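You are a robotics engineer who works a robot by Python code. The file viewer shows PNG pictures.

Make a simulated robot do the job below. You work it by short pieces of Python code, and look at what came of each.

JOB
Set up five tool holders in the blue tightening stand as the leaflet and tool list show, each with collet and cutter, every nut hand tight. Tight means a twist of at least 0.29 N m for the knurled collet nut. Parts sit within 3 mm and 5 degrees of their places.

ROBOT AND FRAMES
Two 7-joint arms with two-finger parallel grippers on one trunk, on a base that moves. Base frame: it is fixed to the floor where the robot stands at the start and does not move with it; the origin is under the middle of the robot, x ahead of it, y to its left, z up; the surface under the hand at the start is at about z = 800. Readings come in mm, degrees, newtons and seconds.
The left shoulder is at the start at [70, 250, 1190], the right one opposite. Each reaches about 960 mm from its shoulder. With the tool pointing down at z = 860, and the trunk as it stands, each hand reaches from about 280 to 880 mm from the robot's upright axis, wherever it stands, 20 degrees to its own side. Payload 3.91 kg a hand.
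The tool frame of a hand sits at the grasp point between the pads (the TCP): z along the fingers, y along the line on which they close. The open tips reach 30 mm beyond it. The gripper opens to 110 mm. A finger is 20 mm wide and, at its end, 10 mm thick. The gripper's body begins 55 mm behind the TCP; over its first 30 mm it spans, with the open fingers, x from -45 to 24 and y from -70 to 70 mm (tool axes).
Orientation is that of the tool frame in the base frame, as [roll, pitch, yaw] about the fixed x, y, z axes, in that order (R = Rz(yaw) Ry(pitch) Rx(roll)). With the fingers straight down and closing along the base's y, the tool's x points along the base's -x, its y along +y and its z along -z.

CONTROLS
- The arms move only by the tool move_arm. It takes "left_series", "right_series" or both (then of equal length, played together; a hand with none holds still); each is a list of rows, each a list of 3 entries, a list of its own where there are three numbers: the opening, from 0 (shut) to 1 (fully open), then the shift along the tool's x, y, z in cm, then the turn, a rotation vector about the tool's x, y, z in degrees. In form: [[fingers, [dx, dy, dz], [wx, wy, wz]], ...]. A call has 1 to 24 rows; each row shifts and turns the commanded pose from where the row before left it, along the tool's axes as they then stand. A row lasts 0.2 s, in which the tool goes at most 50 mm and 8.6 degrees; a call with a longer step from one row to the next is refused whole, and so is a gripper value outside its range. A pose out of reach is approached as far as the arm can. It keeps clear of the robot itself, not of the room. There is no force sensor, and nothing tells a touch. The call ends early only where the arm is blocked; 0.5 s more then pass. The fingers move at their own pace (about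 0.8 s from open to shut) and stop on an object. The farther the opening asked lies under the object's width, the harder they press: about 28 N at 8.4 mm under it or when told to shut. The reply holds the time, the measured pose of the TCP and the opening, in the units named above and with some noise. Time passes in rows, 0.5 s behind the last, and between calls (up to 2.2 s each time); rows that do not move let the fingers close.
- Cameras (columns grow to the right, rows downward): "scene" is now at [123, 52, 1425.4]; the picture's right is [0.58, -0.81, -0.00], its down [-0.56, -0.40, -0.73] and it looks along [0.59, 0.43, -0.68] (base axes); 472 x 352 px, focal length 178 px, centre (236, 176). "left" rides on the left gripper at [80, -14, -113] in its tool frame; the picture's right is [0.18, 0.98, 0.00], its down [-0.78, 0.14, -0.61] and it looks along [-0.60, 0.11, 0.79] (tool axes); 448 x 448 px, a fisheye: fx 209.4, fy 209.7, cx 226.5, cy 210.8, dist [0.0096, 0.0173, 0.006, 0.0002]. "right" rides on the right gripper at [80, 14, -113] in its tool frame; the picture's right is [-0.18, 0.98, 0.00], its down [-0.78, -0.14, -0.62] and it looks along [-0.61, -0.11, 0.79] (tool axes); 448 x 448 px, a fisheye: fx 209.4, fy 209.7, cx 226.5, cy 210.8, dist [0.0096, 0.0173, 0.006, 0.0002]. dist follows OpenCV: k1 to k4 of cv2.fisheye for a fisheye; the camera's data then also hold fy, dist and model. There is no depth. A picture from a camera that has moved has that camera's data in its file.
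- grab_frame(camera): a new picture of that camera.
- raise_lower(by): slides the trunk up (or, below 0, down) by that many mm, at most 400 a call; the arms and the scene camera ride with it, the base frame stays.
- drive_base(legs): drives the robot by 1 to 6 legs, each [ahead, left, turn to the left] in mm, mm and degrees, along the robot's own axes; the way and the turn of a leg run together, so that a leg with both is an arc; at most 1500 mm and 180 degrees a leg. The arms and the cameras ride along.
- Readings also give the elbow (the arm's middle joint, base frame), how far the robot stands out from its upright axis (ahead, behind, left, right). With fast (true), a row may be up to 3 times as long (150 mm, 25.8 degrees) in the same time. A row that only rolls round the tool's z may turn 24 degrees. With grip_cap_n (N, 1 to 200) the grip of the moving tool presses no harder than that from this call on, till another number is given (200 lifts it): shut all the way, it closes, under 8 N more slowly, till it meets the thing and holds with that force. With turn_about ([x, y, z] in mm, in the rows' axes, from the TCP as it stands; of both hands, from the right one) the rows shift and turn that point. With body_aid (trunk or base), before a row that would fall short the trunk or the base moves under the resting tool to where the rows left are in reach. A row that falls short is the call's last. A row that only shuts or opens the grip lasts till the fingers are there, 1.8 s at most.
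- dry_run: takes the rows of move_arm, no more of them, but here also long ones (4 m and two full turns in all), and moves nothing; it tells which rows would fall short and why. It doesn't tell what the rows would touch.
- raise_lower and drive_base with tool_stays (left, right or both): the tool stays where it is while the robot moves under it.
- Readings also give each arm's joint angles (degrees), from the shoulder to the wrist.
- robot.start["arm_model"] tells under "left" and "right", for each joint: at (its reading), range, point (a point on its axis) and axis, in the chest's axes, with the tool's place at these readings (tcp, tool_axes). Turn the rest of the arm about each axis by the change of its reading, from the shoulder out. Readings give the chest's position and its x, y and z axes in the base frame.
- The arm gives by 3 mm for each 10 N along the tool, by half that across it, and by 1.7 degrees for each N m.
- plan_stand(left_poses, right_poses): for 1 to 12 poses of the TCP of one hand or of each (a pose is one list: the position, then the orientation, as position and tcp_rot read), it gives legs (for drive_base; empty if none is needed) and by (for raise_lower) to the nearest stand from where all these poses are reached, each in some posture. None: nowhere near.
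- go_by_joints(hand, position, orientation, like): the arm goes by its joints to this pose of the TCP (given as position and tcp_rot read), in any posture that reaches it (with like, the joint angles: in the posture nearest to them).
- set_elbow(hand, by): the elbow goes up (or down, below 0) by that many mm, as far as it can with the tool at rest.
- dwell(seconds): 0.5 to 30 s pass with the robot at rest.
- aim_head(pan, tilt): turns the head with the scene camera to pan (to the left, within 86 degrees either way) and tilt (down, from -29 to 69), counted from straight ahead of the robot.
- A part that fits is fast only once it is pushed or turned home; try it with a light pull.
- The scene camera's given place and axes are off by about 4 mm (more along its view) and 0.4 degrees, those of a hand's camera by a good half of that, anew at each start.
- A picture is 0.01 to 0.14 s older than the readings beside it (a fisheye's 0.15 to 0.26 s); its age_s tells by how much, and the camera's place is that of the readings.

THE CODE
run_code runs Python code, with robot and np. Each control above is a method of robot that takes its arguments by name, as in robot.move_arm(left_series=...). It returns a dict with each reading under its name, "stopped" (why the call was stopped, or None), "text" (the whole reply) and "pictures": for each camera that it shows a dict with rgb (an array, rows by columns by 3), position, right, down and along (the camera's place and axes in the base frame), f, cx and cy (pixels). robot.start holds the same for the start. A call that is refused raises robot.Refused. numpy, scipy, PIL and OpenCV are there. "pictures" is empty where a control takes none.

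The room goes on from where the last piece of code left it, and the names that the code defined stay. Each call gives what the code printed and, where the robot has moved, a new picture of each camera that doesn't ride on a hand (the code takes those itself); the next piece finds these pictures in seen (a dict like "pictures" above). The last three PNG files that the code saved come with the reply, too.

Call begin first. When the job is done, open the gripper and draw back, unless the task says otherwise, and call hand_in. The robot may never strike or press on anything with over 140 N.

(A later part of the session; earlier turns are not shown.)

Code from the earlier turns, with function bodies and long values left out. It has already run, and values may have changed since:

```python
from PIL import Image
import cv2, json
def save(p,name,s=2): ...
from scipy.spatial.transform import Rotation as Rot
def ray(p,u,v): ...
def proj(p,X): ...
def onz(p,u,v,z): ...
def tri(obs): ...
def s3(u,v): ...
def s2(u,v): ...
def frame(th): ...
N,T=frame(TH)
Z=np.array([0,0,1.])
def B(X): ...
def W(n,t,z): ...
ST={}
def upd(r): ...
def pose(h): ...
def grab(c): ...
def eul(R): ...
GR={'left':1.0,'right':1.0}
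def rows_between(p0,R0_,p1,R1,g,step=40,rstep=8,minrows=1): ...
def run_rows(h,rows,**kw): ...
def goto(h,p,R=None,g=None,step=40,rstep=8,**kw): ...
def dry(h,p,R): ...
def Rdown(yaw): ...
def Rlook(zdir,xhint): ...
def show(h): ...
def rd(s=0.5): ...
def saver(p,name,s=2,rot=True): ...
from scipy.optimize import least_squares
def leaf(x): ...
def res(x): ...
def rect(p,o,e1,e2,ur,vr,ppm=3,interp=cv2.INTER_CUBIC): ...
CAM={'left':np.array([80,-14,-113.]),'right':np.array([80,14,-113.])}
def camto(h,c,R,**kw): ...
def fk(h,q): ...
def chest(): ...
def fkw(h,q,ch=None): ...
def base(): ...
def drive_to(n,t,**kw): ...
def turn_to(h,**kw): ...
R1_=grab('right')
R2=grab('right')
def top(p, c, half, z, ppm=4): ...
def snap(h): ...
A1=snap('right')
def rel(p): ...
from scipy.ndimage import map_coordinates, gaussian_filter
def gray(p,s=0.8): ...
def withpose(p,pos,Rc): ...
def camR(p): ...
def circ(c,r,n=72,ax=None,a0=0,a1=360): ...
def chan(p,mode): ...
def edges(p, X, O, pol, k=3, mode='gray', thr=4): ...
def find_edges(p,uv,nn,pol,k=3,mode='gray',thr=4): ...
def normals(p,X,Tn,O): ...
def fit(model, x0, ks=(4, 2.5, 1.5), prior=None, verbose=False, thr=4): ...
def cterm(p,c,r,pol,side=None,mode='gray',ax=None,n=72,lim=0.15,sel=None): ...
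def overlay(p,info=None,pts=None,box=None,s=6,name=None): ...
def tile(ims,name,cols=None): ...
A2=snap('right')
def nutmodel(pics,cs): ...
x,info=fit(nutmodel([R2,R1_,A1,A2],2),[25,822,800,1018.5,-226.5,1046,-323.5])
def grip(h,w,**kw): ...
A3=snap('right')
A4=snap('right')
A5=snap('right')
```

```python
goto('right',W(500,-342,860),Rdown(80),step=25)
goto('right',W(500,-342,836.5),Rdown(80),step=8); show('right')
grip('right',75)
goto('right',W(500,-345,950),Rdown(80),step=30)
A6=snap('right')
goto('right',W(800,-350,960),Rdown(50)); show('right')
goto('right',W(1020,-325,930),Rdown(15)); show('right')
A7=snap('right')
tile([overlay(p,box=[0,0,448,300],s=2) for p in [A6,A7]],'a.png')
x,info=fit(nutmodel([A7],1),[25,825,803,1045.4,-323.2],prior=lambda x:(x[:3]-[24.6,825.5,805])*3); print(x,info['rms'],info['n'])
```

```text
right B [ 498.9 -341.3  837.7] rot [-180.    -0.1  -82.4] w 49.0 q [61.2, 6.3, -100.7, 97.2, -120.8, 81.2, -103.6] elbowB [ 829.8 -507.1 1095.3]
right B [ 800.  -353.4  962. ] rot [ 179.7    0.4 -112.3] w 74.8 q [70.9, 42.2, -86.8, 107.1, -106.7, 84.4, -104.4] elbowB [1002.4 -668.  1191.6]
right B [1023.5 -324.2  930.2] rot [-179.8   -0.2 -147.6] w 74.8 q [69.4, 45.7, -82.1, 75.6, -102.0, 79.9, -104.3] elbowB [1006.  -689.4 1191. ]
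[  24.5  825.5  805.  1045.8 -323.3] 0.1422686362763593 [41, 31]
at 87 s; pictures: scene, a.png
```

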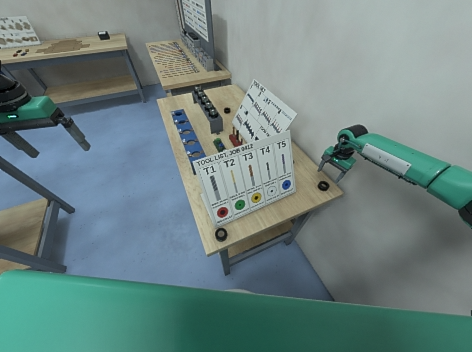

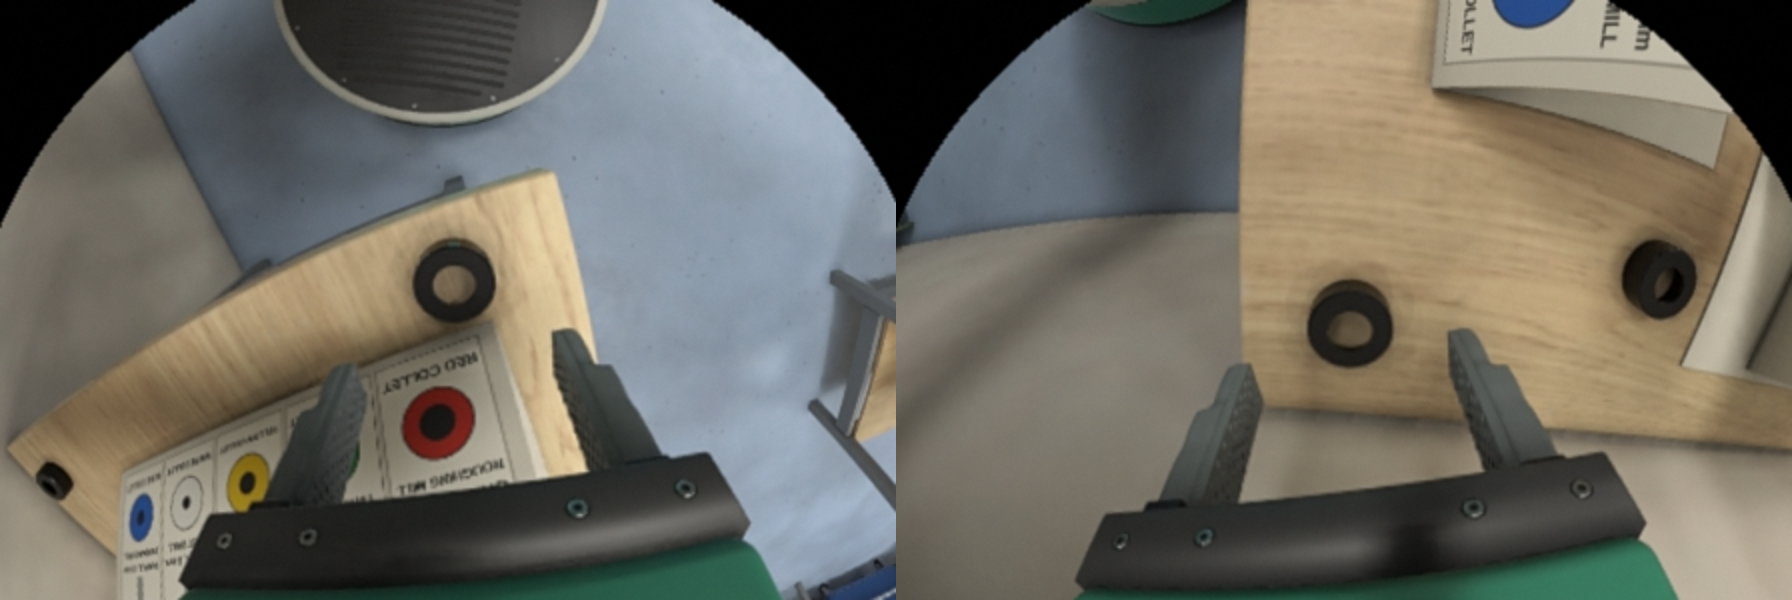

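```python
def Rtilt(yaw,tilt):
    # wrist leans toward the camera side by tilt
    return Rdown(yaw)@Rot.from_euler('y',-tilt,degrees=True).as_matrix()
R=Rtilt(0,8); print(B(R[:,2]),B(R[:,0]))
def nutpose(n,t,R,zc=813,d=24.5): return W(n,t,zc)-R[:,2]*d
P=nutpose(1045.8,-323.3,R)
goto('right',P+50*Z,R,step=20); show('right')
goto('right',P,R,step=10); show('right')
print(grip('right',0)); A8=snap('right')
goto('right',P+W(-15,0,60),R,step=20)
goto('right',W(950,-345,950),Rtilt(30,8))
goto('right',W(750,-352,950),Rtilt(65,8))
R=Rtilt(80,8); P=nutpose(590,-342,R)
goto('right',P+60*Z,R); show('right'); A9=snap('right')
tile([overlay(p,box=[0,0,448,300],s=2) for p in [A8,A9]],'a.png')
```

```text
[ 0.1  0.  -1. ] [-1.   0.  -0.1]
right B [1041.4 -325.8  888.4] rot [ 179.6    8.1 -162.8] w 74.8 q [66.8, 44.3, -84.3, 74.0, -111.7, 75.2, -86.4] elbowB [1002.9 -687.6 1176.5]
right B [1042.8 -322.   835. ] rot [-179.6    7.8 -162.4] w 74.8 q [63.4, 40.8, -85.3, 67.3, -112.4, 70.8, -88.8] elbowB [ 989.  -673.1 1150.3]
49.6
right B [ 590.  -345.7  899.8] rot [-179.9    8.3  -82.4] w 49.6 q [66.3, 20.0, -97.4, 111.0, -124.8, 82.0, -104.7] elbowB [ 907.5 -550.6 1133.7]
at 98 s; pictures: scene, a.png
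```

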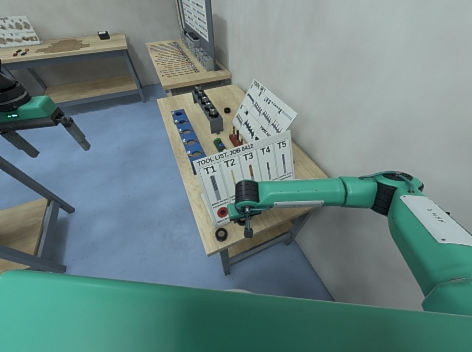

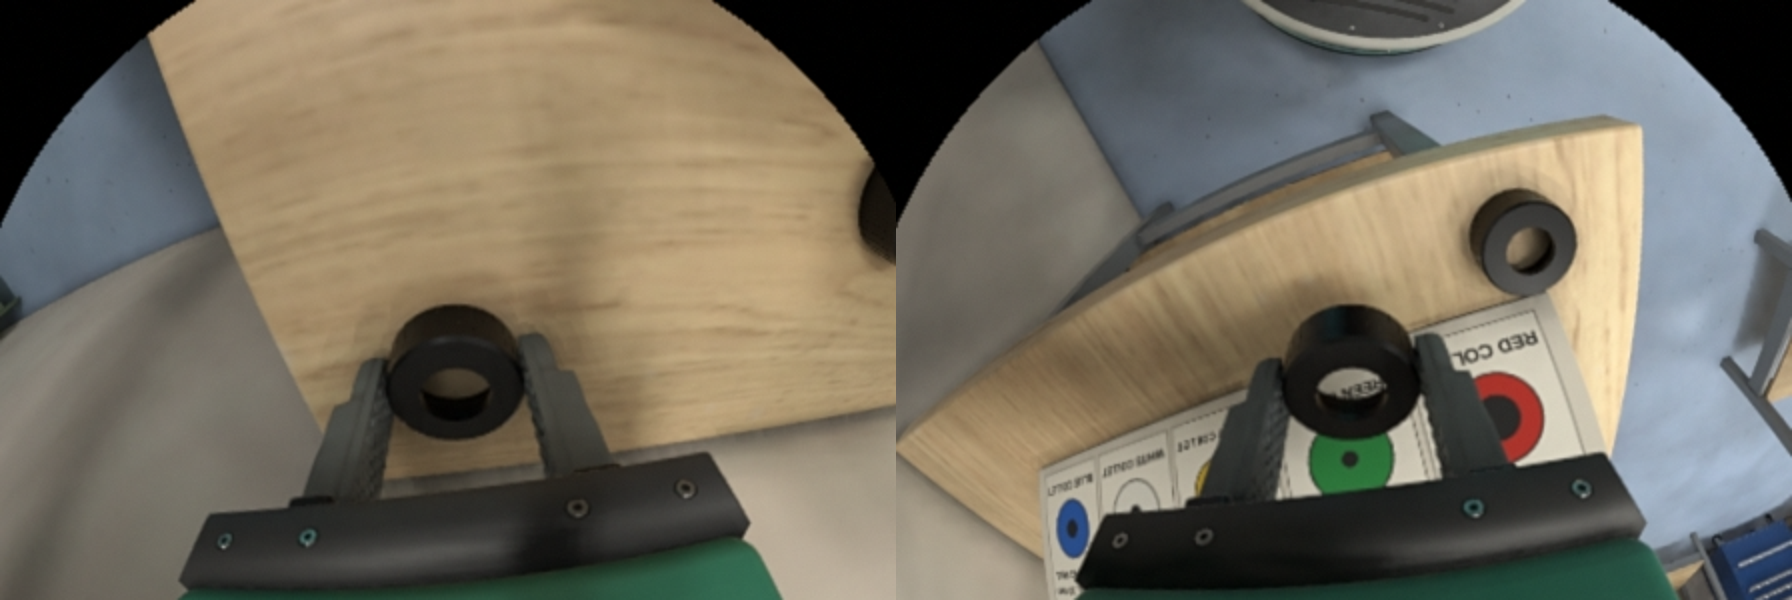

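```python
goto('right',P-2*Z,R,step=10); show('right')
grip('right',75)
goto('right',W(600,-350,950),R,step=30)
# filtered estimate of the commanded pose
EST={}
def reset_est(h): p,R=pose(h); EST[h]=[p,R,1.0]
def est(h): return EST[h][0].copy(),EST[h][1].copy()
LOG=[]
def run_rows(h,rows,meas=True,**kw):
    r=None
    for i in range(0,len(rows),24):
        r=upd(robot.move_arm(**{h+'_series':rows[i:i+24]},**kw))
        p,R,v=EST[h]; L=0
        for g,d,w in rows[i:i+24]:
            p=p+R@np.array(d)*10; R=R@Rot.from_rotvec(np.radians(w)).as_matrix(); L+=np.linalg.norm(d)*10
        pm,Rm=pose(h); dp=pm-p; dr=Rot.from_matrix(R.T@Rm).as_rotvec()
        LOG.append((h,B(dp),np.degrees(dr)))
        if r['stopped']:
            print('STOPPED',r['stopped']); reset_est(h); break
        if meas:
            if np.linalg.norm(dp)>4 or np.degrees(np.linalg.norm(dr))>1.5: print('big innovation',B(dp),np.degrees(dr))
            v=v+0.02+(L/600)**2; k=v/(v+1); v*=1-k
            p=p+k*dp; R=R@Rot.from_rotvec(min(k,0.3)*dr).as_matrix()
        EST[h]=[p,R,v]
    return r
def goto(h,p,R=None,g=None,step=40,rstep=8,**kw):
    p0,R0_=est(h)
    if R is None: R=R0_
    if g is not None: GR[h]=g
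    rows=rows_between(p0,R0_,np.asarray(p,float),R,GR[h],step,rstep)
    return run_rows(h,rows,**kw)
def shift(h,n=0,t=0,z=0,**kw): return goto(h,est(h)[0]+W(n,t,z),**kw)
reset_est('right'); reset_est('left')
goto('right',W(800,-350,960),Rtilt(65,8))
goto('right',W(1000,-280,940),Rtilt(70,15)); show('right')
goto('right',W(1000,-200,900),Rtilt(75,22),step=20); show('right')
A10=snap('right'); save(A10,'a.png')
x,info=fit(nutmodel([A10,A7,A2],1),[25,825,803,985,-124],prior=lambda x:(x[:3]-[24.6,825.5,805])*3); print(x,info['rms'],info['n'])
print(LOG)
```

```text
right B [ 590.  -345.9  834.1] rot [-180.     7.7  -82.4] w 49.5 q [61.8, 18.7, -101.0, 104.5, -129.2, 76.5, -106.3] elbowB [ 896.  -557.7 1107.4]
right B [1000.6 -281.2  939. ] rot [-180.    14.7  -93. ] w 75.3 q [72.0, 46.2, -87.3, 82.3, -108.6, 65.1, -149.8] elbowB [1009.5 -692.2 1204.1]
right B [1000.5 -202.8  898.3] rot [-179.9   22.1  -87.5] w 75.3 q [69.2, 35.9, -86.7, 67.2, -110.6, 54.4, -158.4] elbowB [ 977.2 -628.4 1175.4]
[  24.3  825.5  804.9  984.6 -125. ] 0.588769719741126 [28, 33, 39, 33, 39, 33]
[('right', array([ 0.4, -0.5, -0.8]), array([-0.5,  0.2,  0.2])), ('right', array([ 0.6, -1.2, -1. ]), array([0.1, 0.3, 0.5])), ('right', array([ 0.5, -2.8, -1.7]), array([ 0.1, -0.1,  0. ]))]
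at 107 s; pictures: scene, a.png
```

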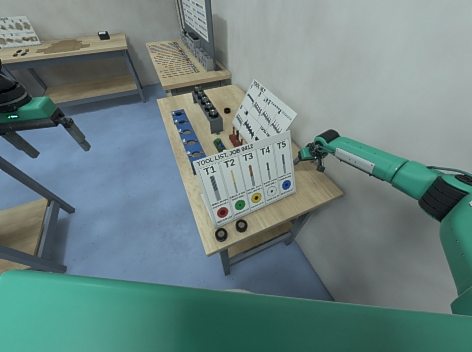

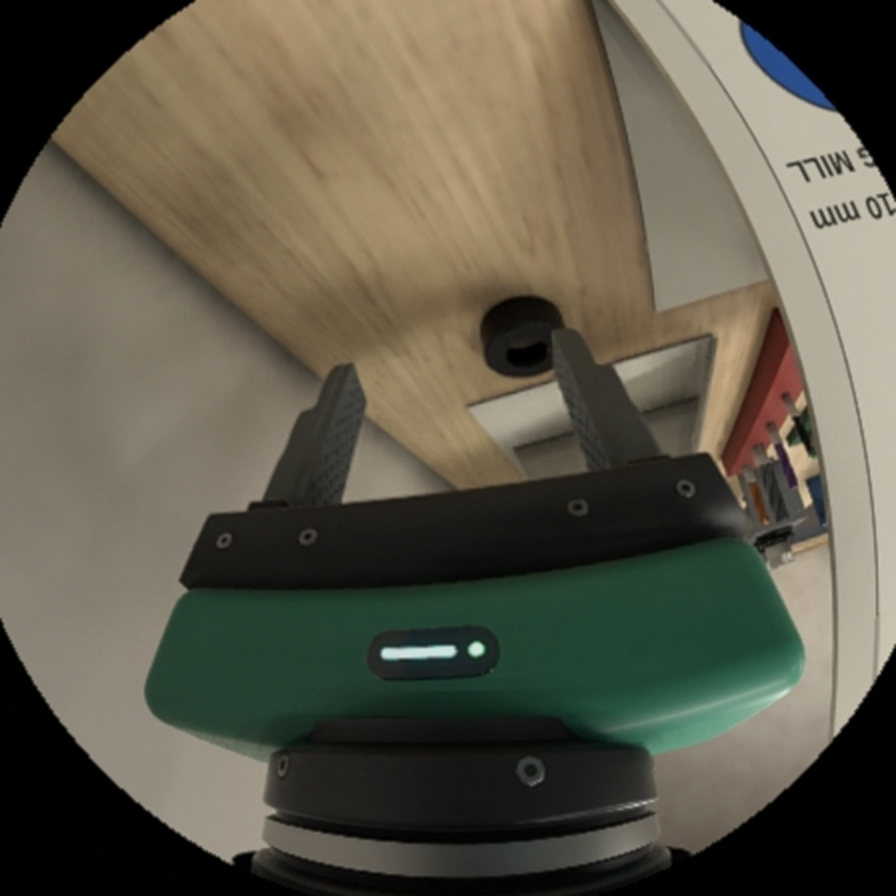

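```python
def toolpic(p):
    t,Rt=p['tcp']; pos,Rc=rel(p); return withpose(p,pos,Rc)
q=toolpic(A10)
for nm,uv in dict(railL1=(210,515),railL2=(180,583),railR1=(708,453),railR2=(750,525),grL=(146,690),grR=(804,660),grL0=(180,598),grR0=(750,545),cylL=(262,820),cylR=(660,810)).items():
    o,d=ray(q,*s2(*uv)); print(nm,[o+d*(xx-o[0])/d[0] for xx in (24,30,5)])
def rectpts(o,a,b,n=25): return np.array([o+a*i/(n-1)+b*j/(n-1) for i in range(n) for j in range(n)])
OBS={'card':rectpts(W(486,-296,803),W(420,0,0),W(0,158,262),60),'leaf':rectpts(W(850,-55,803),W(0,420,0),W(150,0,262),60)}
def boxd(X,lo,hi):
    return np.linalg.norm(np.maximum(np.maximum(lo-X,X-hi),0),axis=1)
def segd(X,a,b):
    t=np.clip((X-a)@(b-a)/((b-a)@(b-a)),0,1); return np.linalg.norm(X-a-t[:,None]*(b-a),axis=1)
def clear(h,P,R,elbow=None,w=75,obs=None):
    out={}
    for k,X in (obs or OBS).items():
        Y=(X-P)@R
        d={'body':boxd(Y,np.array([-45,-76,-125]),np.array([30,76,-55])).min(),
           'fing':boxd(Y,np.array([-10,-w/2-20,-55]),np.array([10,w/2+20,30])).min(),
           'cam':(np.linalg.norm(Y-CAM[h]-[12,0,-15],axis=1)-32).min(),
           'wrist':(segd(Y,np.array([0,0,-130.]),np.array([0,0,-195.]))-58).min()}
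        if elbow is not None: d['fore']=(segd(X,P-190*R[:,2],elbow)-52).min()
        kk=min(d,key=d.get); out[k]=(kk,round(float(d[kk])))
    return out
el=np.array(ST['right_elbow'])
print('now',clear('right',*est('right'),el))
for yaw in (70,80,85):
  for tilt in (10,15,22,30):
    R=Rtilt(yaw,tilt); P=nutpose(984.6,-125,R); print(yaw,tilt,clear('right',P,R,W(940,-540,1130)),clear('right',P+W(10,-30,35),R,W(940,-540,1130)))
```

```text
railL1 [array([ 24. , -48.9, -62.4]), array([ 30. , -41.9, -67.9]), array([  5. , -71.2, -44.9])]
railL2 [array([ 24. , -48.7, -80.2]), array([ 30. , -41.7, -83.8]), array([  5. , -70.9, -68.8])]
railR1 [array([ 24. ,  54.3, -62.1]), array([ 30. ,  50.1, -67.7]), array([  5. ,  67.6, -44.5])]
railR2 [array([ 24. ,  54.4, -79.7]), array([ 30. ,  50.2, -83.3]), array([  5. ,  67.7, -68.1])]
grL [array([  24. ,  -46.6, -102.3]), array([  30. ,  -39.8, -103.5]), array([  5. , -68.1, -98.6])]
grR [array([  24. ,   52.6, -103. ]), array([  30. ,   48.6, -104.1]), array([  5. ,  65.3, -99.5])]
grL0 [array([ 24. , -46.9, -83.5]), array([ 30. , -40.1, -86.8]), array([  5. , -68.5, -73.3])]
grR0 [array([ 24. ,  52.5, -83.3]), array([ 30. ,  48.5, -86.5]), array([  5. ,  65.2, -73. ])]
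cylL [array([  24. ,  -18.8, -117.1]), array([  30. ,  -15. , -116.7]), array([   5. ,  -30.7, -118.4])]
cylR [array([  24. ,   28.7, -115.7]), array([  30. ,   27.3, -115.4]), array([   5. ,   33.2, -116.6])]
now {'card': ('body', 12), 'leaf': ('body', 106)}
70 10 {'card': ('cam', -1), 'leaf': ('body', 19)} {'card': ('body', 2), 'leaf': ('body', 46)}
70 15 {'card': ('cam', -1), 'leaf': ('body', 26)} {'card': ('body', 0), 'leaf': ('body', 53)}
70 22 {'card': ('wrist', -3), 'leaf': ('body', 34)} {'card': ('body', 0), 'leaf': ('body', 63)}
70 30 {'card': ('wrist', -9), 'leaf': ('body', 45)} {'card': ('body', 0), 'leaf': ('body', 75)}
80 10 {'card': ('wrist', 14), 'leaf': ('body', 28)} {'card': ('body', 5), 'leaf': ('body', 57)}
80 15 {'card': ('wrist', 12), 'leaf': ('body', 35)} {'card': ('body', 3), 'leaf': ('body', 64)}
80 22 {'card': ('wrist', 9), 'leaf': ('body', 45)} {'card': ('body', 2), 'leaf': ('body', 75)}
80 30 {'card': ('wrist', 6), 'leaf': ('body', 58)} {'card': ('body', 0), 'leaf': ('body', 88)}
85 10 {'card': ('wrist', 17), 'leaf': ('body', 33)} {'card': ('body', 8), 'leaf': ('body', 63)}
85 15 {'card': ('wrist', 16), 'leaf': ('body', 41)} {'card': ('body', 8), 'leaf': ('body', 71)}
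85 22 {'card': ('body', 9), 'leaf': ('body', 52)} {'card': ('body', 7), 'leaf': ('body', 82)}
85 30 {'card': ('body', 2), 'leaf': ('body', 64)} {'card': ('body', 6), 'leaf': ('body', 94)}
at 107 s; pictures: none, as the robot has not moved
```

```python
R=Rtilt(79,15); P=nutpose(984.6,-125,R)
way=[W(1012,-205,895),P+W(25,-8,40),P+W(3,-3,30),P]
for w_ in way: print(clear('right',w_,R,W(950,-560,1150)))
goto('right',way[0],R,step=15); show('right')
goto('right',way[1],R,step=15); show('right')
goto('right',way[2],R,step=10); show('right')
A11=snap('right'); save(A11,'a.png')
x,info=fit(nutmodel([A11],1),[25,825,803,985,-125],prior=lambda x:(x[:3]-[24.6,825.5,805])*3); print(x,info['rms'],info['n'])
```

```text
{'card': ('body', 27), 'leaf': ('body', 107)}
{'card': ('body', 16), 'leaf': ('body', 42)}
{'card': ('body', 7), 'leaf': ('body', 36)}
{'card': ('wrist', 11), 'leaf': ('body', 34)}
right B [1010.7 -205.1  895.3] rot [179.7  14.9 -83.3] w 75.3 q [70.3, 33.2, -86.4, 59.9, -103.1, 60.5, -170.4] elbowB [ 970.1 -612.5 1178.1]
big innovation [  2.3 -38.9  11.4] [0.2 0.  0.1]
right B [1010.7 -178.1  888.1] rot [-179.8   15.   -83.6] w 75.3 q [76.3, 27.8, -100.3, 52.3, -92.1, 54.3, -171.7] elbowB [ 955.6 -576.3 1205. ]
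big innovation [  0.6 -30.9   8.8] [0.3 0.  0.1]
right B [ 987.  -165.1  875.5] rot [-179.7   15.   -83.6] w 75.3 q [75.4, 25.1, -100.6, 51.0, -93.1, 53.7, -169.7] elbowB [ 941.9 -559.  1193.6]
[  24.6  825.5  805.   984.1 -123.5] 0.15549905068996409 [40, 32]
at 110 s; pictures: scene, a.png
```

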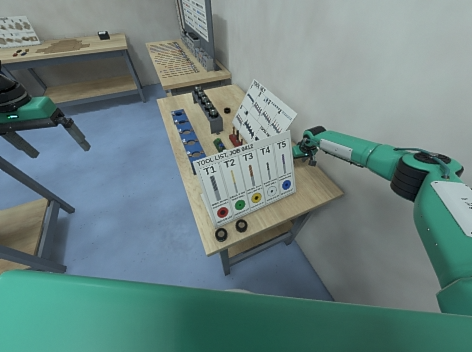

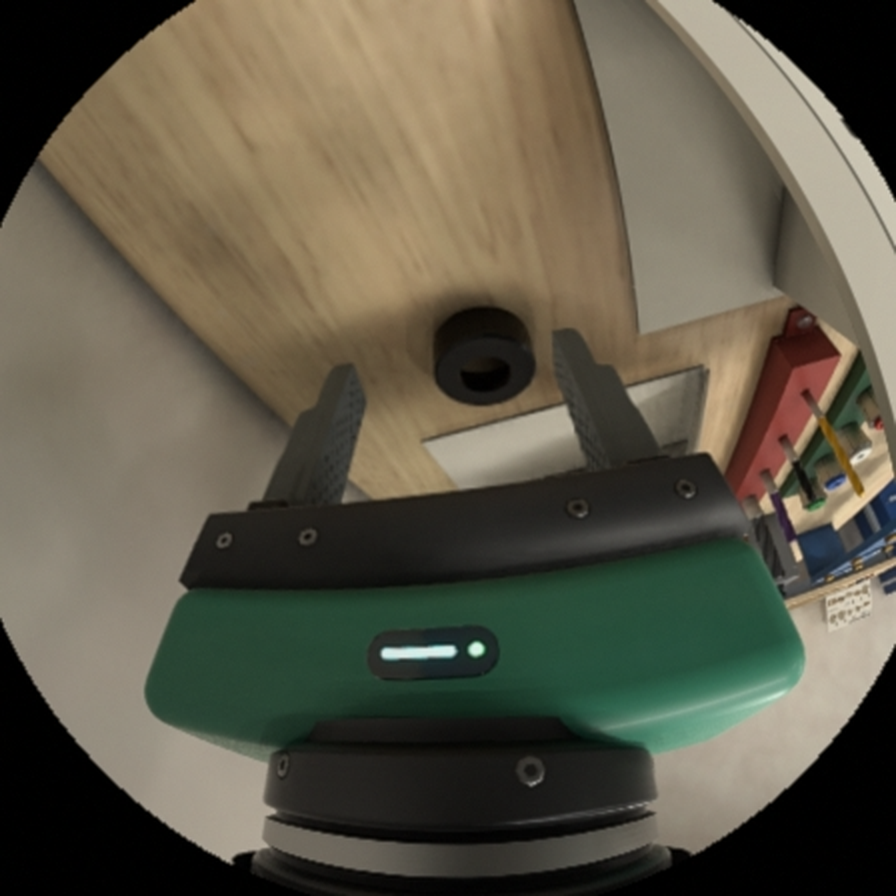

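```python
class Short(Exception): pass
STD=('time_s','left_','right_','trunk travel','robot x','stands out','chest ','head pan')
def extra(r): return [l for l in r['text'].split('\n') if not l.startswith(STD)]
def run_rows(h,rows,meas=True,tol=5,**kw):
    r=None
    for i in range(0,len(rows),24):
        r=upd(robot.move_arm(**{h+'_series':rows[i:i+24]},**kw))
        p,R,v=EST[h]; L=0
        for g,d,w in rows[i:i+24]:
            p=p+R@np.array(d)*10; R=R@Rot.from_rotvec(np.radians(w)).as_matrix(); L+=np.linalg.norm(d)*10
        pm,Rm=pose(h); dp=pm-p; dr=Rot.from_matrix(R.T@Rm).as_rotvec()
        LOG.append((h,B(dp),np.degrees(dr)))
        ex=extra(r)
        if ex: print(ex)
        if r['stopped'] or (meas and (np.linalg.norm(dp)>tol or np.degrees(np.linalg.norm(dr))>2)):
            reset_est(h); show(h); raise Short(f"{r['stopped']} off by {B(dp)} {np.degrees(dr)}")
        if meas:
            v=v+0.02+(L/600)**2; k=v/(v+1); v*=1-k
            p=p+k*dp; R=R@Rot.from_rotvec(min(k,0.3)*dr).as_matrix()
        EST[h]=[p,R,v]
    return r
def dry(h,p,R):
    p0,R0_=est(h)
    return robot.dry_run(**{h+'_series':rows_between(p0,R0_,np.asarray(p,float),R,GR[h],200,45)})['text']
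rd(); reset_est('right')
shift('right',n=12)
r=upd(robot.raise_lower(by=-100,tool_stays='right')); print(r['stopped'],extra(r)); show('right'); reset_est('right'); reset_est('left')
for yaw,tilt in [(79,15),(76,15),(76,20)]:
    R=Rtilt(yaw,tilt); P=nutpose(984.3,-124,R); print(yaw,tilt,dry('right',P,R),clear('right',P,R,np.array(ST['right_elbow'])))
```

```text
["right joints allow a turn about the tool's z of: [340.0, 0.0]"]
None []
right B [ 998.8 -166.7  876.6] rot [-179.8   15.   -83.6] w 75.3 q [83.3, 29.7, -98.9, 58.6, -92.2, 61.6, -167.9] elbowB [ 965.6 -576.7 1148.6]
79 15 every row is in reach {'card': ('wrist', 10), 'leaf': ('body', 33)}
76 15 every row is in reach {'card': ('wrist', 8), 'leaf': ('body', 30)}
76 20 every row is in reach {'card': ('wrist', 5), 'leaf': ('body', 36)}
at 113 s; pictures: scene
```

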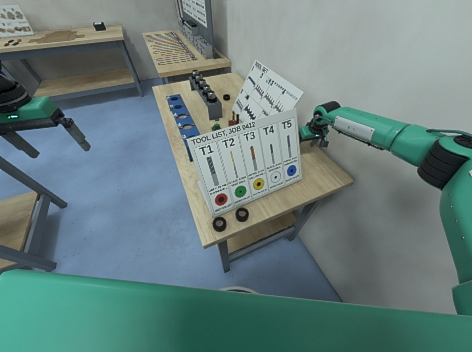

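```python
R=Rtilt(76,15); P=nutpose(984.3,-124,R)
goto('right',P+W(6,-3,32),R,step=12); show('right')
goto('right',P+W(2,0,0),R,step=10); show('right')
print(grip('right',0)); A12=snap('right'); show('right')
save(A12,'a.png')
```

```text
["right joints allow a turn about the tool's z of: [340.0, 0.0]"]
right B [ 987.8 -132.6  869.4] rot [180.   15.1 -86.8] w 75.3 q [82.2, 23.2, -98.2, 49.7, -91.5, 61.8, -167.3] elbowB [ 939.7 -543.5 1141.5]
["right joints allow a turn about the tool's z of: [340.0, 0.0]"]
right B [ 984.5 -130.   836.2] rot [180.   15.2 -86.8] w 75.3 q [79.4, 21.4, -98.4, 46.5, -91.9, 59.3, -168.5] elbowB [ 929.4 -536.2 1120.6]
49.2
right B [ 984.3 -129.5  836.1] rot [-180.    14.9  -86.6] w 49.2 q [79.4, 21.2, -98.4, 46.2, -91.9, 59.5, -168.6] elbowB [ 929.2 -537.7 1119.8]
at 117 s; pictures: scene, a.png
```

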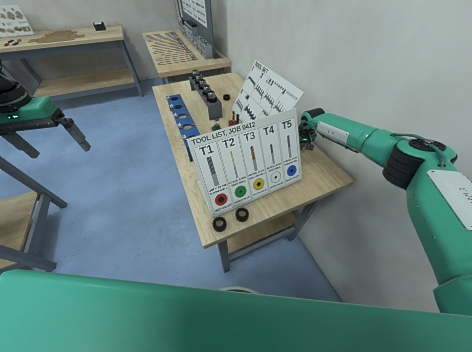

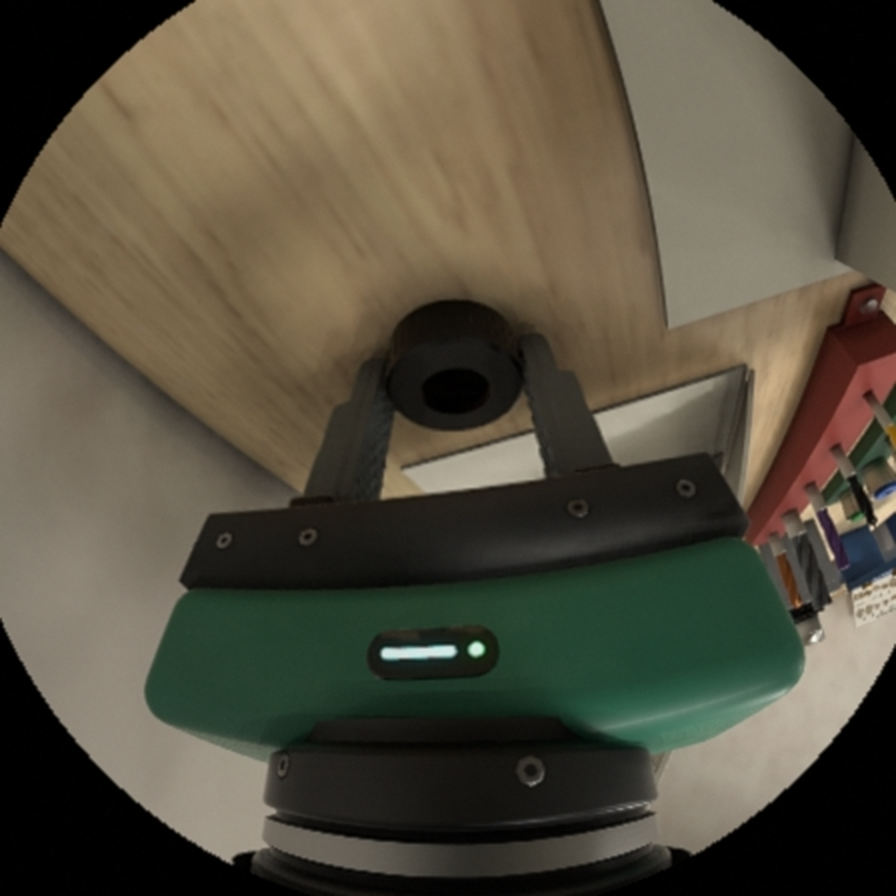

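```python
STD=STD+('right joints allow','left joints allow')
goto('right',P+W(6,-10,25),R,step=10)
goto('right',P+W(24,-45,35),R,step=12)
goto('right',W(1005,-300,900),Rtilt(70,15),step=20); show('right')
goto('right',W(850,-350,1000),Rtilt(60,15))
goto('right',W(640,-350,1150),Rtilt(60,15)); show('right'); show('left')
upd(robot.raise_lower(by=60)); show('right'); show('left')
drive_to(0,-760); turn_to(0); show('right'); show('left')
upd(robot.aim_head(pan=30,tilt=45))
```

```text
right B [1007.1 -300.4  900.2] rot [179.6  15.1 -92.4] w 49.2 q [86.6, 50.3, -101.4, 88.0, -99.6, 62.4, -148.8] elbowB [1023.9 -706.6 1177.6]
right B [ 640.2 -350.9 1150.1] rot [-179.9   15.1 -102.4] w 49.2 q [109.3, 25.8, -86.5, 119.4, -84.2, 92.9, -85.8] elbowB [ 939.6 -569.9 1318.1]
left B [ 174.8 -117.8 1129.2] rot [-179.9   -0.1  -84.6] w 109.8 q [-15.1, 97.9, 30.1, 115.2, 103.4, -99.9, 46.9] elbowB [-129.2 -326.9 1250.3]
right B [ 639.  -350.  1208.8] rot [-179.9   15.1 -102.4] w 49.2 q [109.5, 25.8, -86.8, 119.3, -84.3, 92.7, -85.9] elbowB [ 941.  -570.9 1379.4]
left B [ 174.1 -119.6 1187.3] rot [-179.9   -0.1  -84.6] w 109.8 q [-14.5, 97.9, 29.4, 115.2, 103.4, -99.7, 46.8] elbowB [-127.8 -330.1 1313.1]
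drive None (array([  -2.1, -756.2]), np.float64(60.5))
turn None (array([  -1.8, -751.7]), np.float64(0.3000000000000007))
right B [ 458.8 -786.9 1209. ] rot [-179.8   15.1 -162.6] w 49.2 q [109.5, 25.7, -86.8, 119.3, -84.2, 92.7, -85.8] elbowB [  416.5 -1158.6  1377.7]
left B [ 428.  -267.8 1188.2] rot [-179.9    0.  -144.7] w 109.8 q [-14.4, 97.9, 29.4, 115.2, 103.4, -99.8, 46.8] elbowB [  95.5 -111.7 1313.3]
at 134 s; pictures: scene
```

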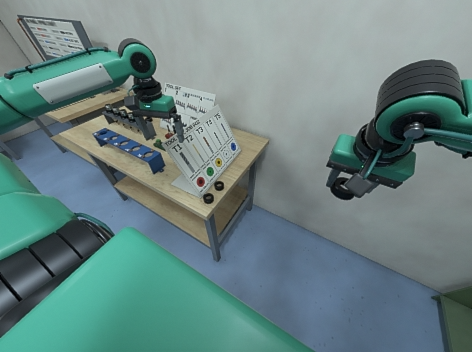

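```python
drive_to(20,280); drive_to(90,280)
upd(robot.aim_head(pan=10,tilt=48)); rd(); reset_est('left'); reset_est('right')
show('left'); show('right')
goto('left',W(620,640,1120),Rdown(0)); show('left')
B1=snap('left'); save(B1,'a.png')
S3=grab('scene'); save(S3,'b.png',3)
```

```text
drive None (array([ 21. , 291.8]), np.float64(0.3000000000000007))
drive None (array([ 88.7, 281.9]), np.float64(0.3000000000000007))
left B [ 518.7  766.8 1187.6] rot [-180.     0.  -144.9] w 109.8 q [-14.4, 98.0, 29.4, 115.2, 103.4, -99.7, 46.8] elbowB [ 183.4  925.1 1311. ]
right B [ 549.   246.1 1209.8] rot [-179.8   15.1 -162.6] w 49.2 q [109.5, 25.8, -86.8, 119.3, -84.2, 92.7, -85.9] elbowB [ 505.1 -124.6 1376.1]
left B [ 620.1  637.9 1120.2] rot [-179.9   -0.1 -162.5] w 109.8 q [-42.4, 125.8, 37.0, 109.9, 111.2, -71.6, 39.6] elbowB [ 329.3  846.1 1418.8]
at 145 s; pictures: scene, a.png, b.png
```

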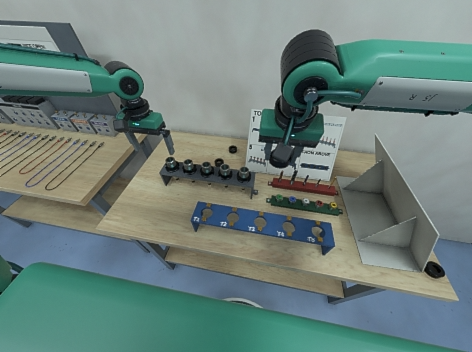

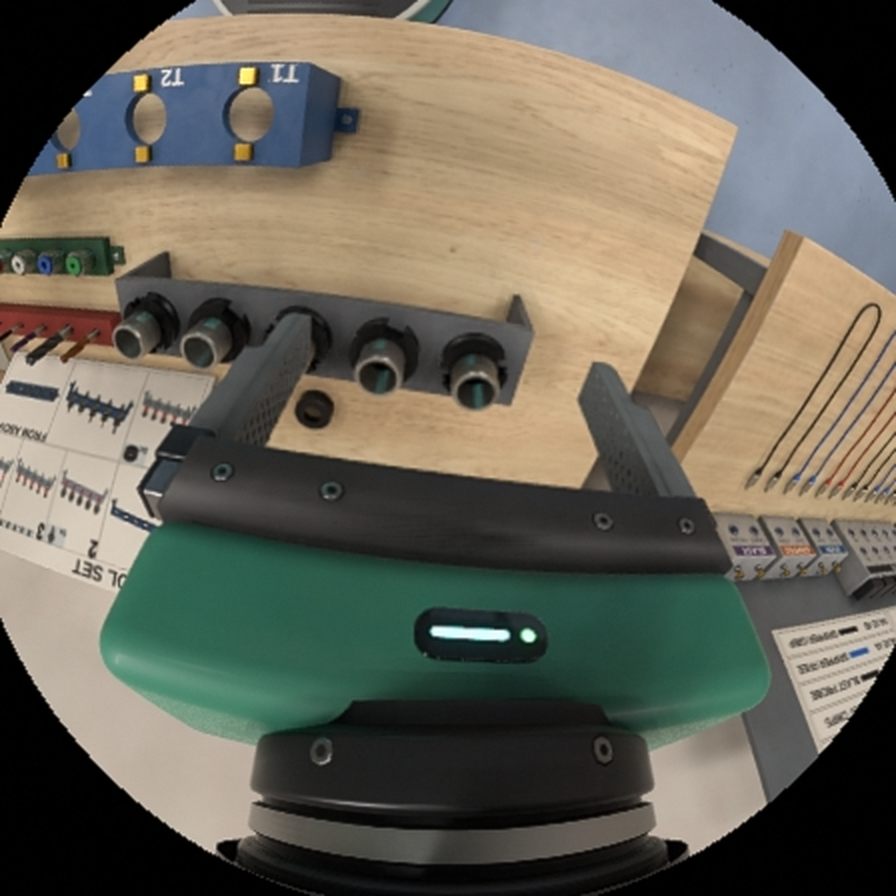

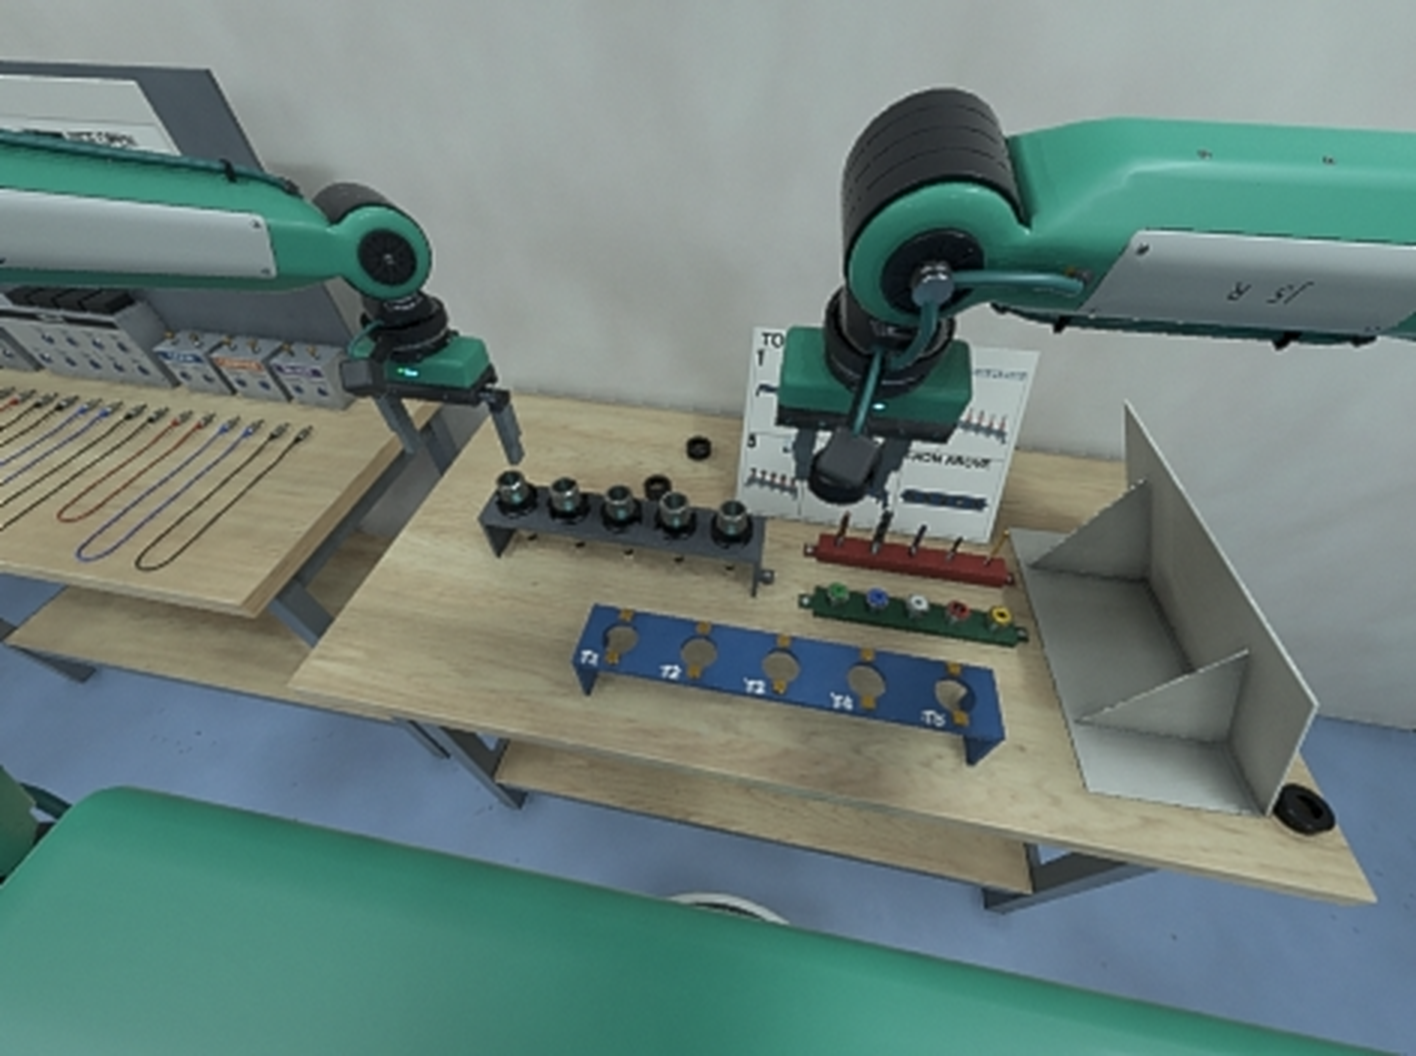

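```python
print('stand foot',B(onz(B1,*s2(360,120),802)),'corner',B(onz(B1,*s2(738,127),800)),'T1',B(onz(B1,*s2(248,116),900)))
goto('left',W(480,900,1180),Rdown(0)); show('left')
R=Rtilt(50,15); P=nutpose(510,630,R)
print(dry('right',P+120*Z,R), dry('right',P,R))
```

```text
stand foot [529.9 531.5 802. ] corner [431.6 908.  800. ] T1 [532.2 462.5 900. ]
left B [ 476.9  899.1 1179.2] rot [-179.7    0.1 -162.6] w 109.8 q [-30.9, 81.4, 56.1, 105.2, 89.2, -115.6, 8.7] elbowB [ 141.4  931.3 1212.6]
right hand would fall short: row 3 (row 3: the arm would meet the robot's body; short by 12.0 mm and 1.0 degrees; no clear posture reaches the last pose from here; it does with the base 71.0 mm ahead and 71.0 to the left; it does with the tool turned by [6.0, 13.0, 4.0] degrees about the base axes; with body_aid the robot looks for a place from which the rows are in reach) right hand would fall short: row 3 (row 3: the arm would meet the robot's body; short by 38.0 mm and 4.0 degrees; no clear posture reaches the last pose from here; it does with the base 71.0 mm ahead and 71.0 to the left; it does with the tool turned by [6.0, 13.0, 4.0] degrees about the base axes; with body_aid the robot looks for a place from which the rows are in reach)
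at 148 s; pictures: scene
```

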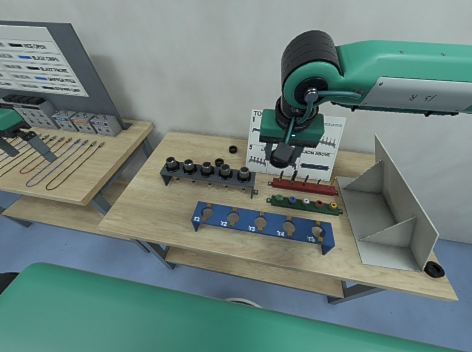

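```python
drive_to(90,480); rd(); reset_est('left'); reset_est('right')
R=Rtilt(30,15); P=nutpose(510,630,R)
print(dry('right',P+120*Z,R), dry('right',P,R))
goto('right',W(520,620,1100),R); goto('right',P+100*Z,R); show('right')
A13=snap('right'); save(A13,'a.png')
Image.fromarray(top(A13,(540,630),(130,180),801,2)).save('b.png')
```

```text
drive None (array([ 89.7, 476.4]), np.float64(-0.1999999999999993))
every row is in reach every row is in reach
right B [503.  627.  938.1] rot [ 180.    15.2 -132.4] w 49.2 q [86.4, -1.5, -107.5, 106.3, -114.5, 72.1, -96.0] elbowB [ 560.4  255.9 1223.5]
at 154 s; pictures: scene, a.png, b.png
```

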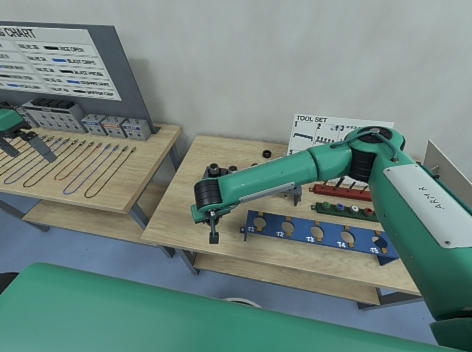

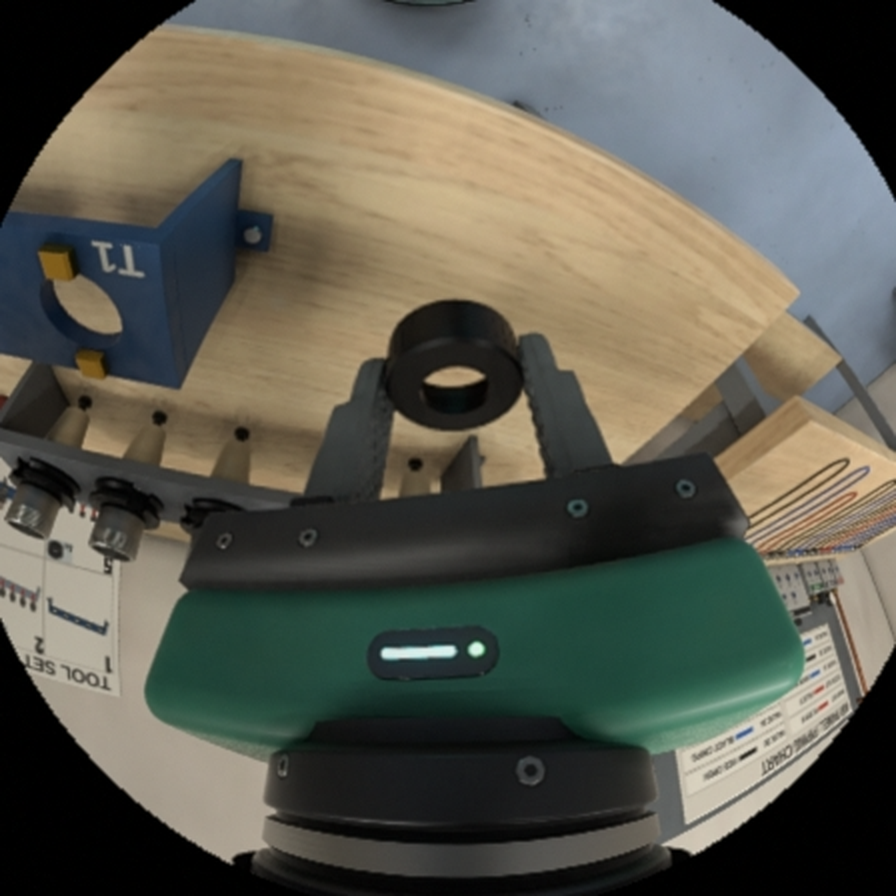

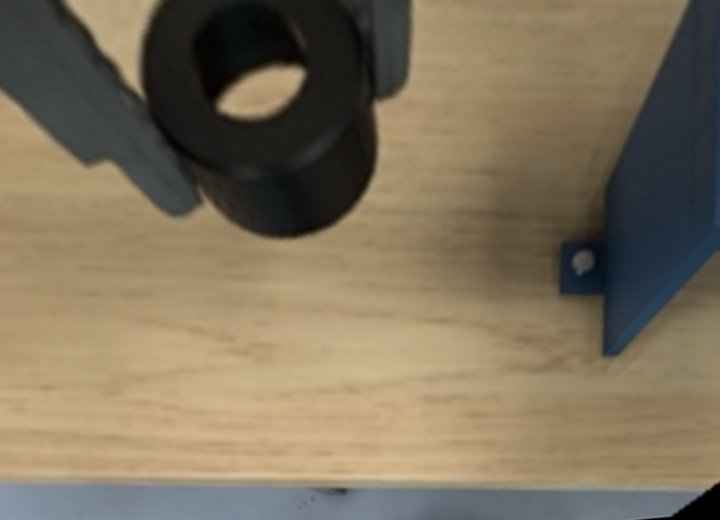

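```python
P=nutpose(510,640,R)
goto('right',P+25*Z,R,step=25); goto('right',P-1.0*Z,R,step=8); show('right')
grip('right',75)
goto('right',P+W(-5,-5,60),R,step=20)
goto('right',W(480,560,1100),Rdown(20)); A14=snap('right')
goto('right',W(480,250,1170),Rdown(0)); show('right')
print('nutB',B(onz(B1,*s2(315,410),815)))
print('nutA',B(onz(S3,*s3(698,447),815)),'nutB',B(onz(S3,*s3(657,487),815)))
for k,(a,b) in enumerate([((476,391),(514,480)),((379,372),(566,487)),((201,349),(675,501)),((130,340),(733,510))]):
    X,e=tri([(B1,*s2(*a)),(S3,*s3(*b))]); print(B(X),e)
save(A14,'a.png')
```

```text
right B [504.7 637.2 834.5] rot [ 180.    15.2 -132.4] w 49.2 q [77.6, -4.7, -115.2, 97.2, -122.9, 65.8, -95.8] elbowB [ 546.7  276.7 1163.5]
right B [ 479.4  250.2 1167.2] rot [ 180.    -0.3 -162.3] w 75.4 q [104.7, 59.1, -86.0, 134.5, -72.8, 96.3, -103.5] elbowB [ 372.9 -104.2 1312.1]
nutB [873.8 502.8 815. ]
nutA [1016.2  458.8  815. ] nutB [892.6 510.5 815. ]
[723.7 672.8 955.5] [4.5, 4.5]
[721.6 593.8 954.8] [5.8, 5.8]
[723.3 435.  952.5] [5.7, 5.7]
[723.3 353.  950. ] [5.2, 5.2]
at 163 s; pictures: scene, a.png
```

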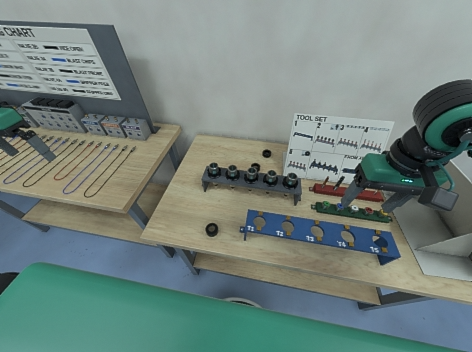

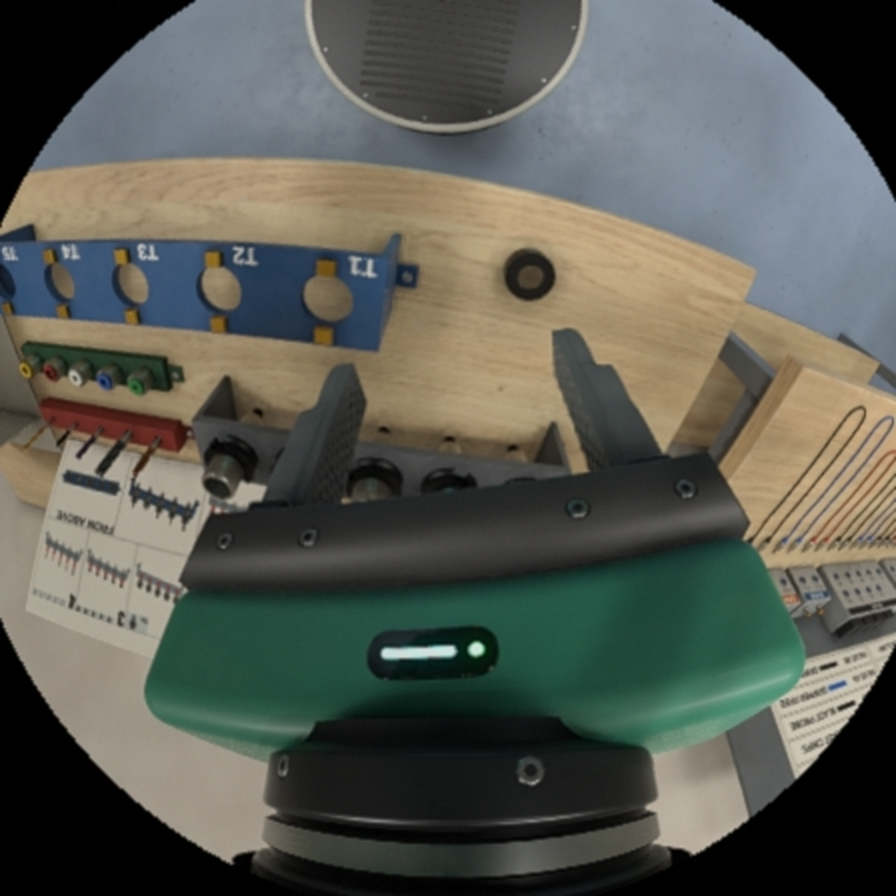

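```python
turn_to(-45); drive_to(100,400); rd(); reset_est('left'); reset_est('right')
upd(robot.aim_head(pan=50,tilt=45))
show('left'); show('right')
grip('left',78)
goto('left',W(860,520,1100),Rdown(-45)); show('left')
B2=snap('left')
goto('left',W(900,510,980),Rdown(-45),step=25); show('left')
B3=snap('left'); save(B3,'a.png')
Image.fromarray(top(B3,(920,480),(200,160),825,2.5)).save('b.png')
```

```text
turn None (array([ 88.4, 475.5]), np.float64(-44.8))
drive None (array([101.8, 402.3]), np.float64(-44.7))
left B [ 816.4  566.  1181.5] rot [-179.7    0.   152.7] w 109.8 q [-30.7, 81.6, 56.0, 104.8, 89.2, -115.7, 8.5] elbowB [ 597.6  822.5 1210.9]
right B [ 218.8  -36.7 1167.2] rot [-179.9   -0.3  153. ] w 75.4 q [104.8, 59.1, -86.0, 134.5, -72.7, 96.4, -103.4] elbowB [-105.8 -213.4 1313. ]
left B [ 859.5  520.2 1098.9] rot [-179.8   -0.1  152.7] w 78.2 q [-36.6, 89.3, 42.8, 98.8, 90.6, -96.2, 8.2] elbowB [ 618.5  805.1 1251.6]
left B [900.  511.6 980.5] rot [179.9   0.  152.7] w 78.2 q [-49.6, 99.2, 31.2, 89.3, 96.4, -71.2, 4.1] elbowB [ 651.5  764.6 1286.6]
at 174 s; pictures: scene, a.png, b.png
```

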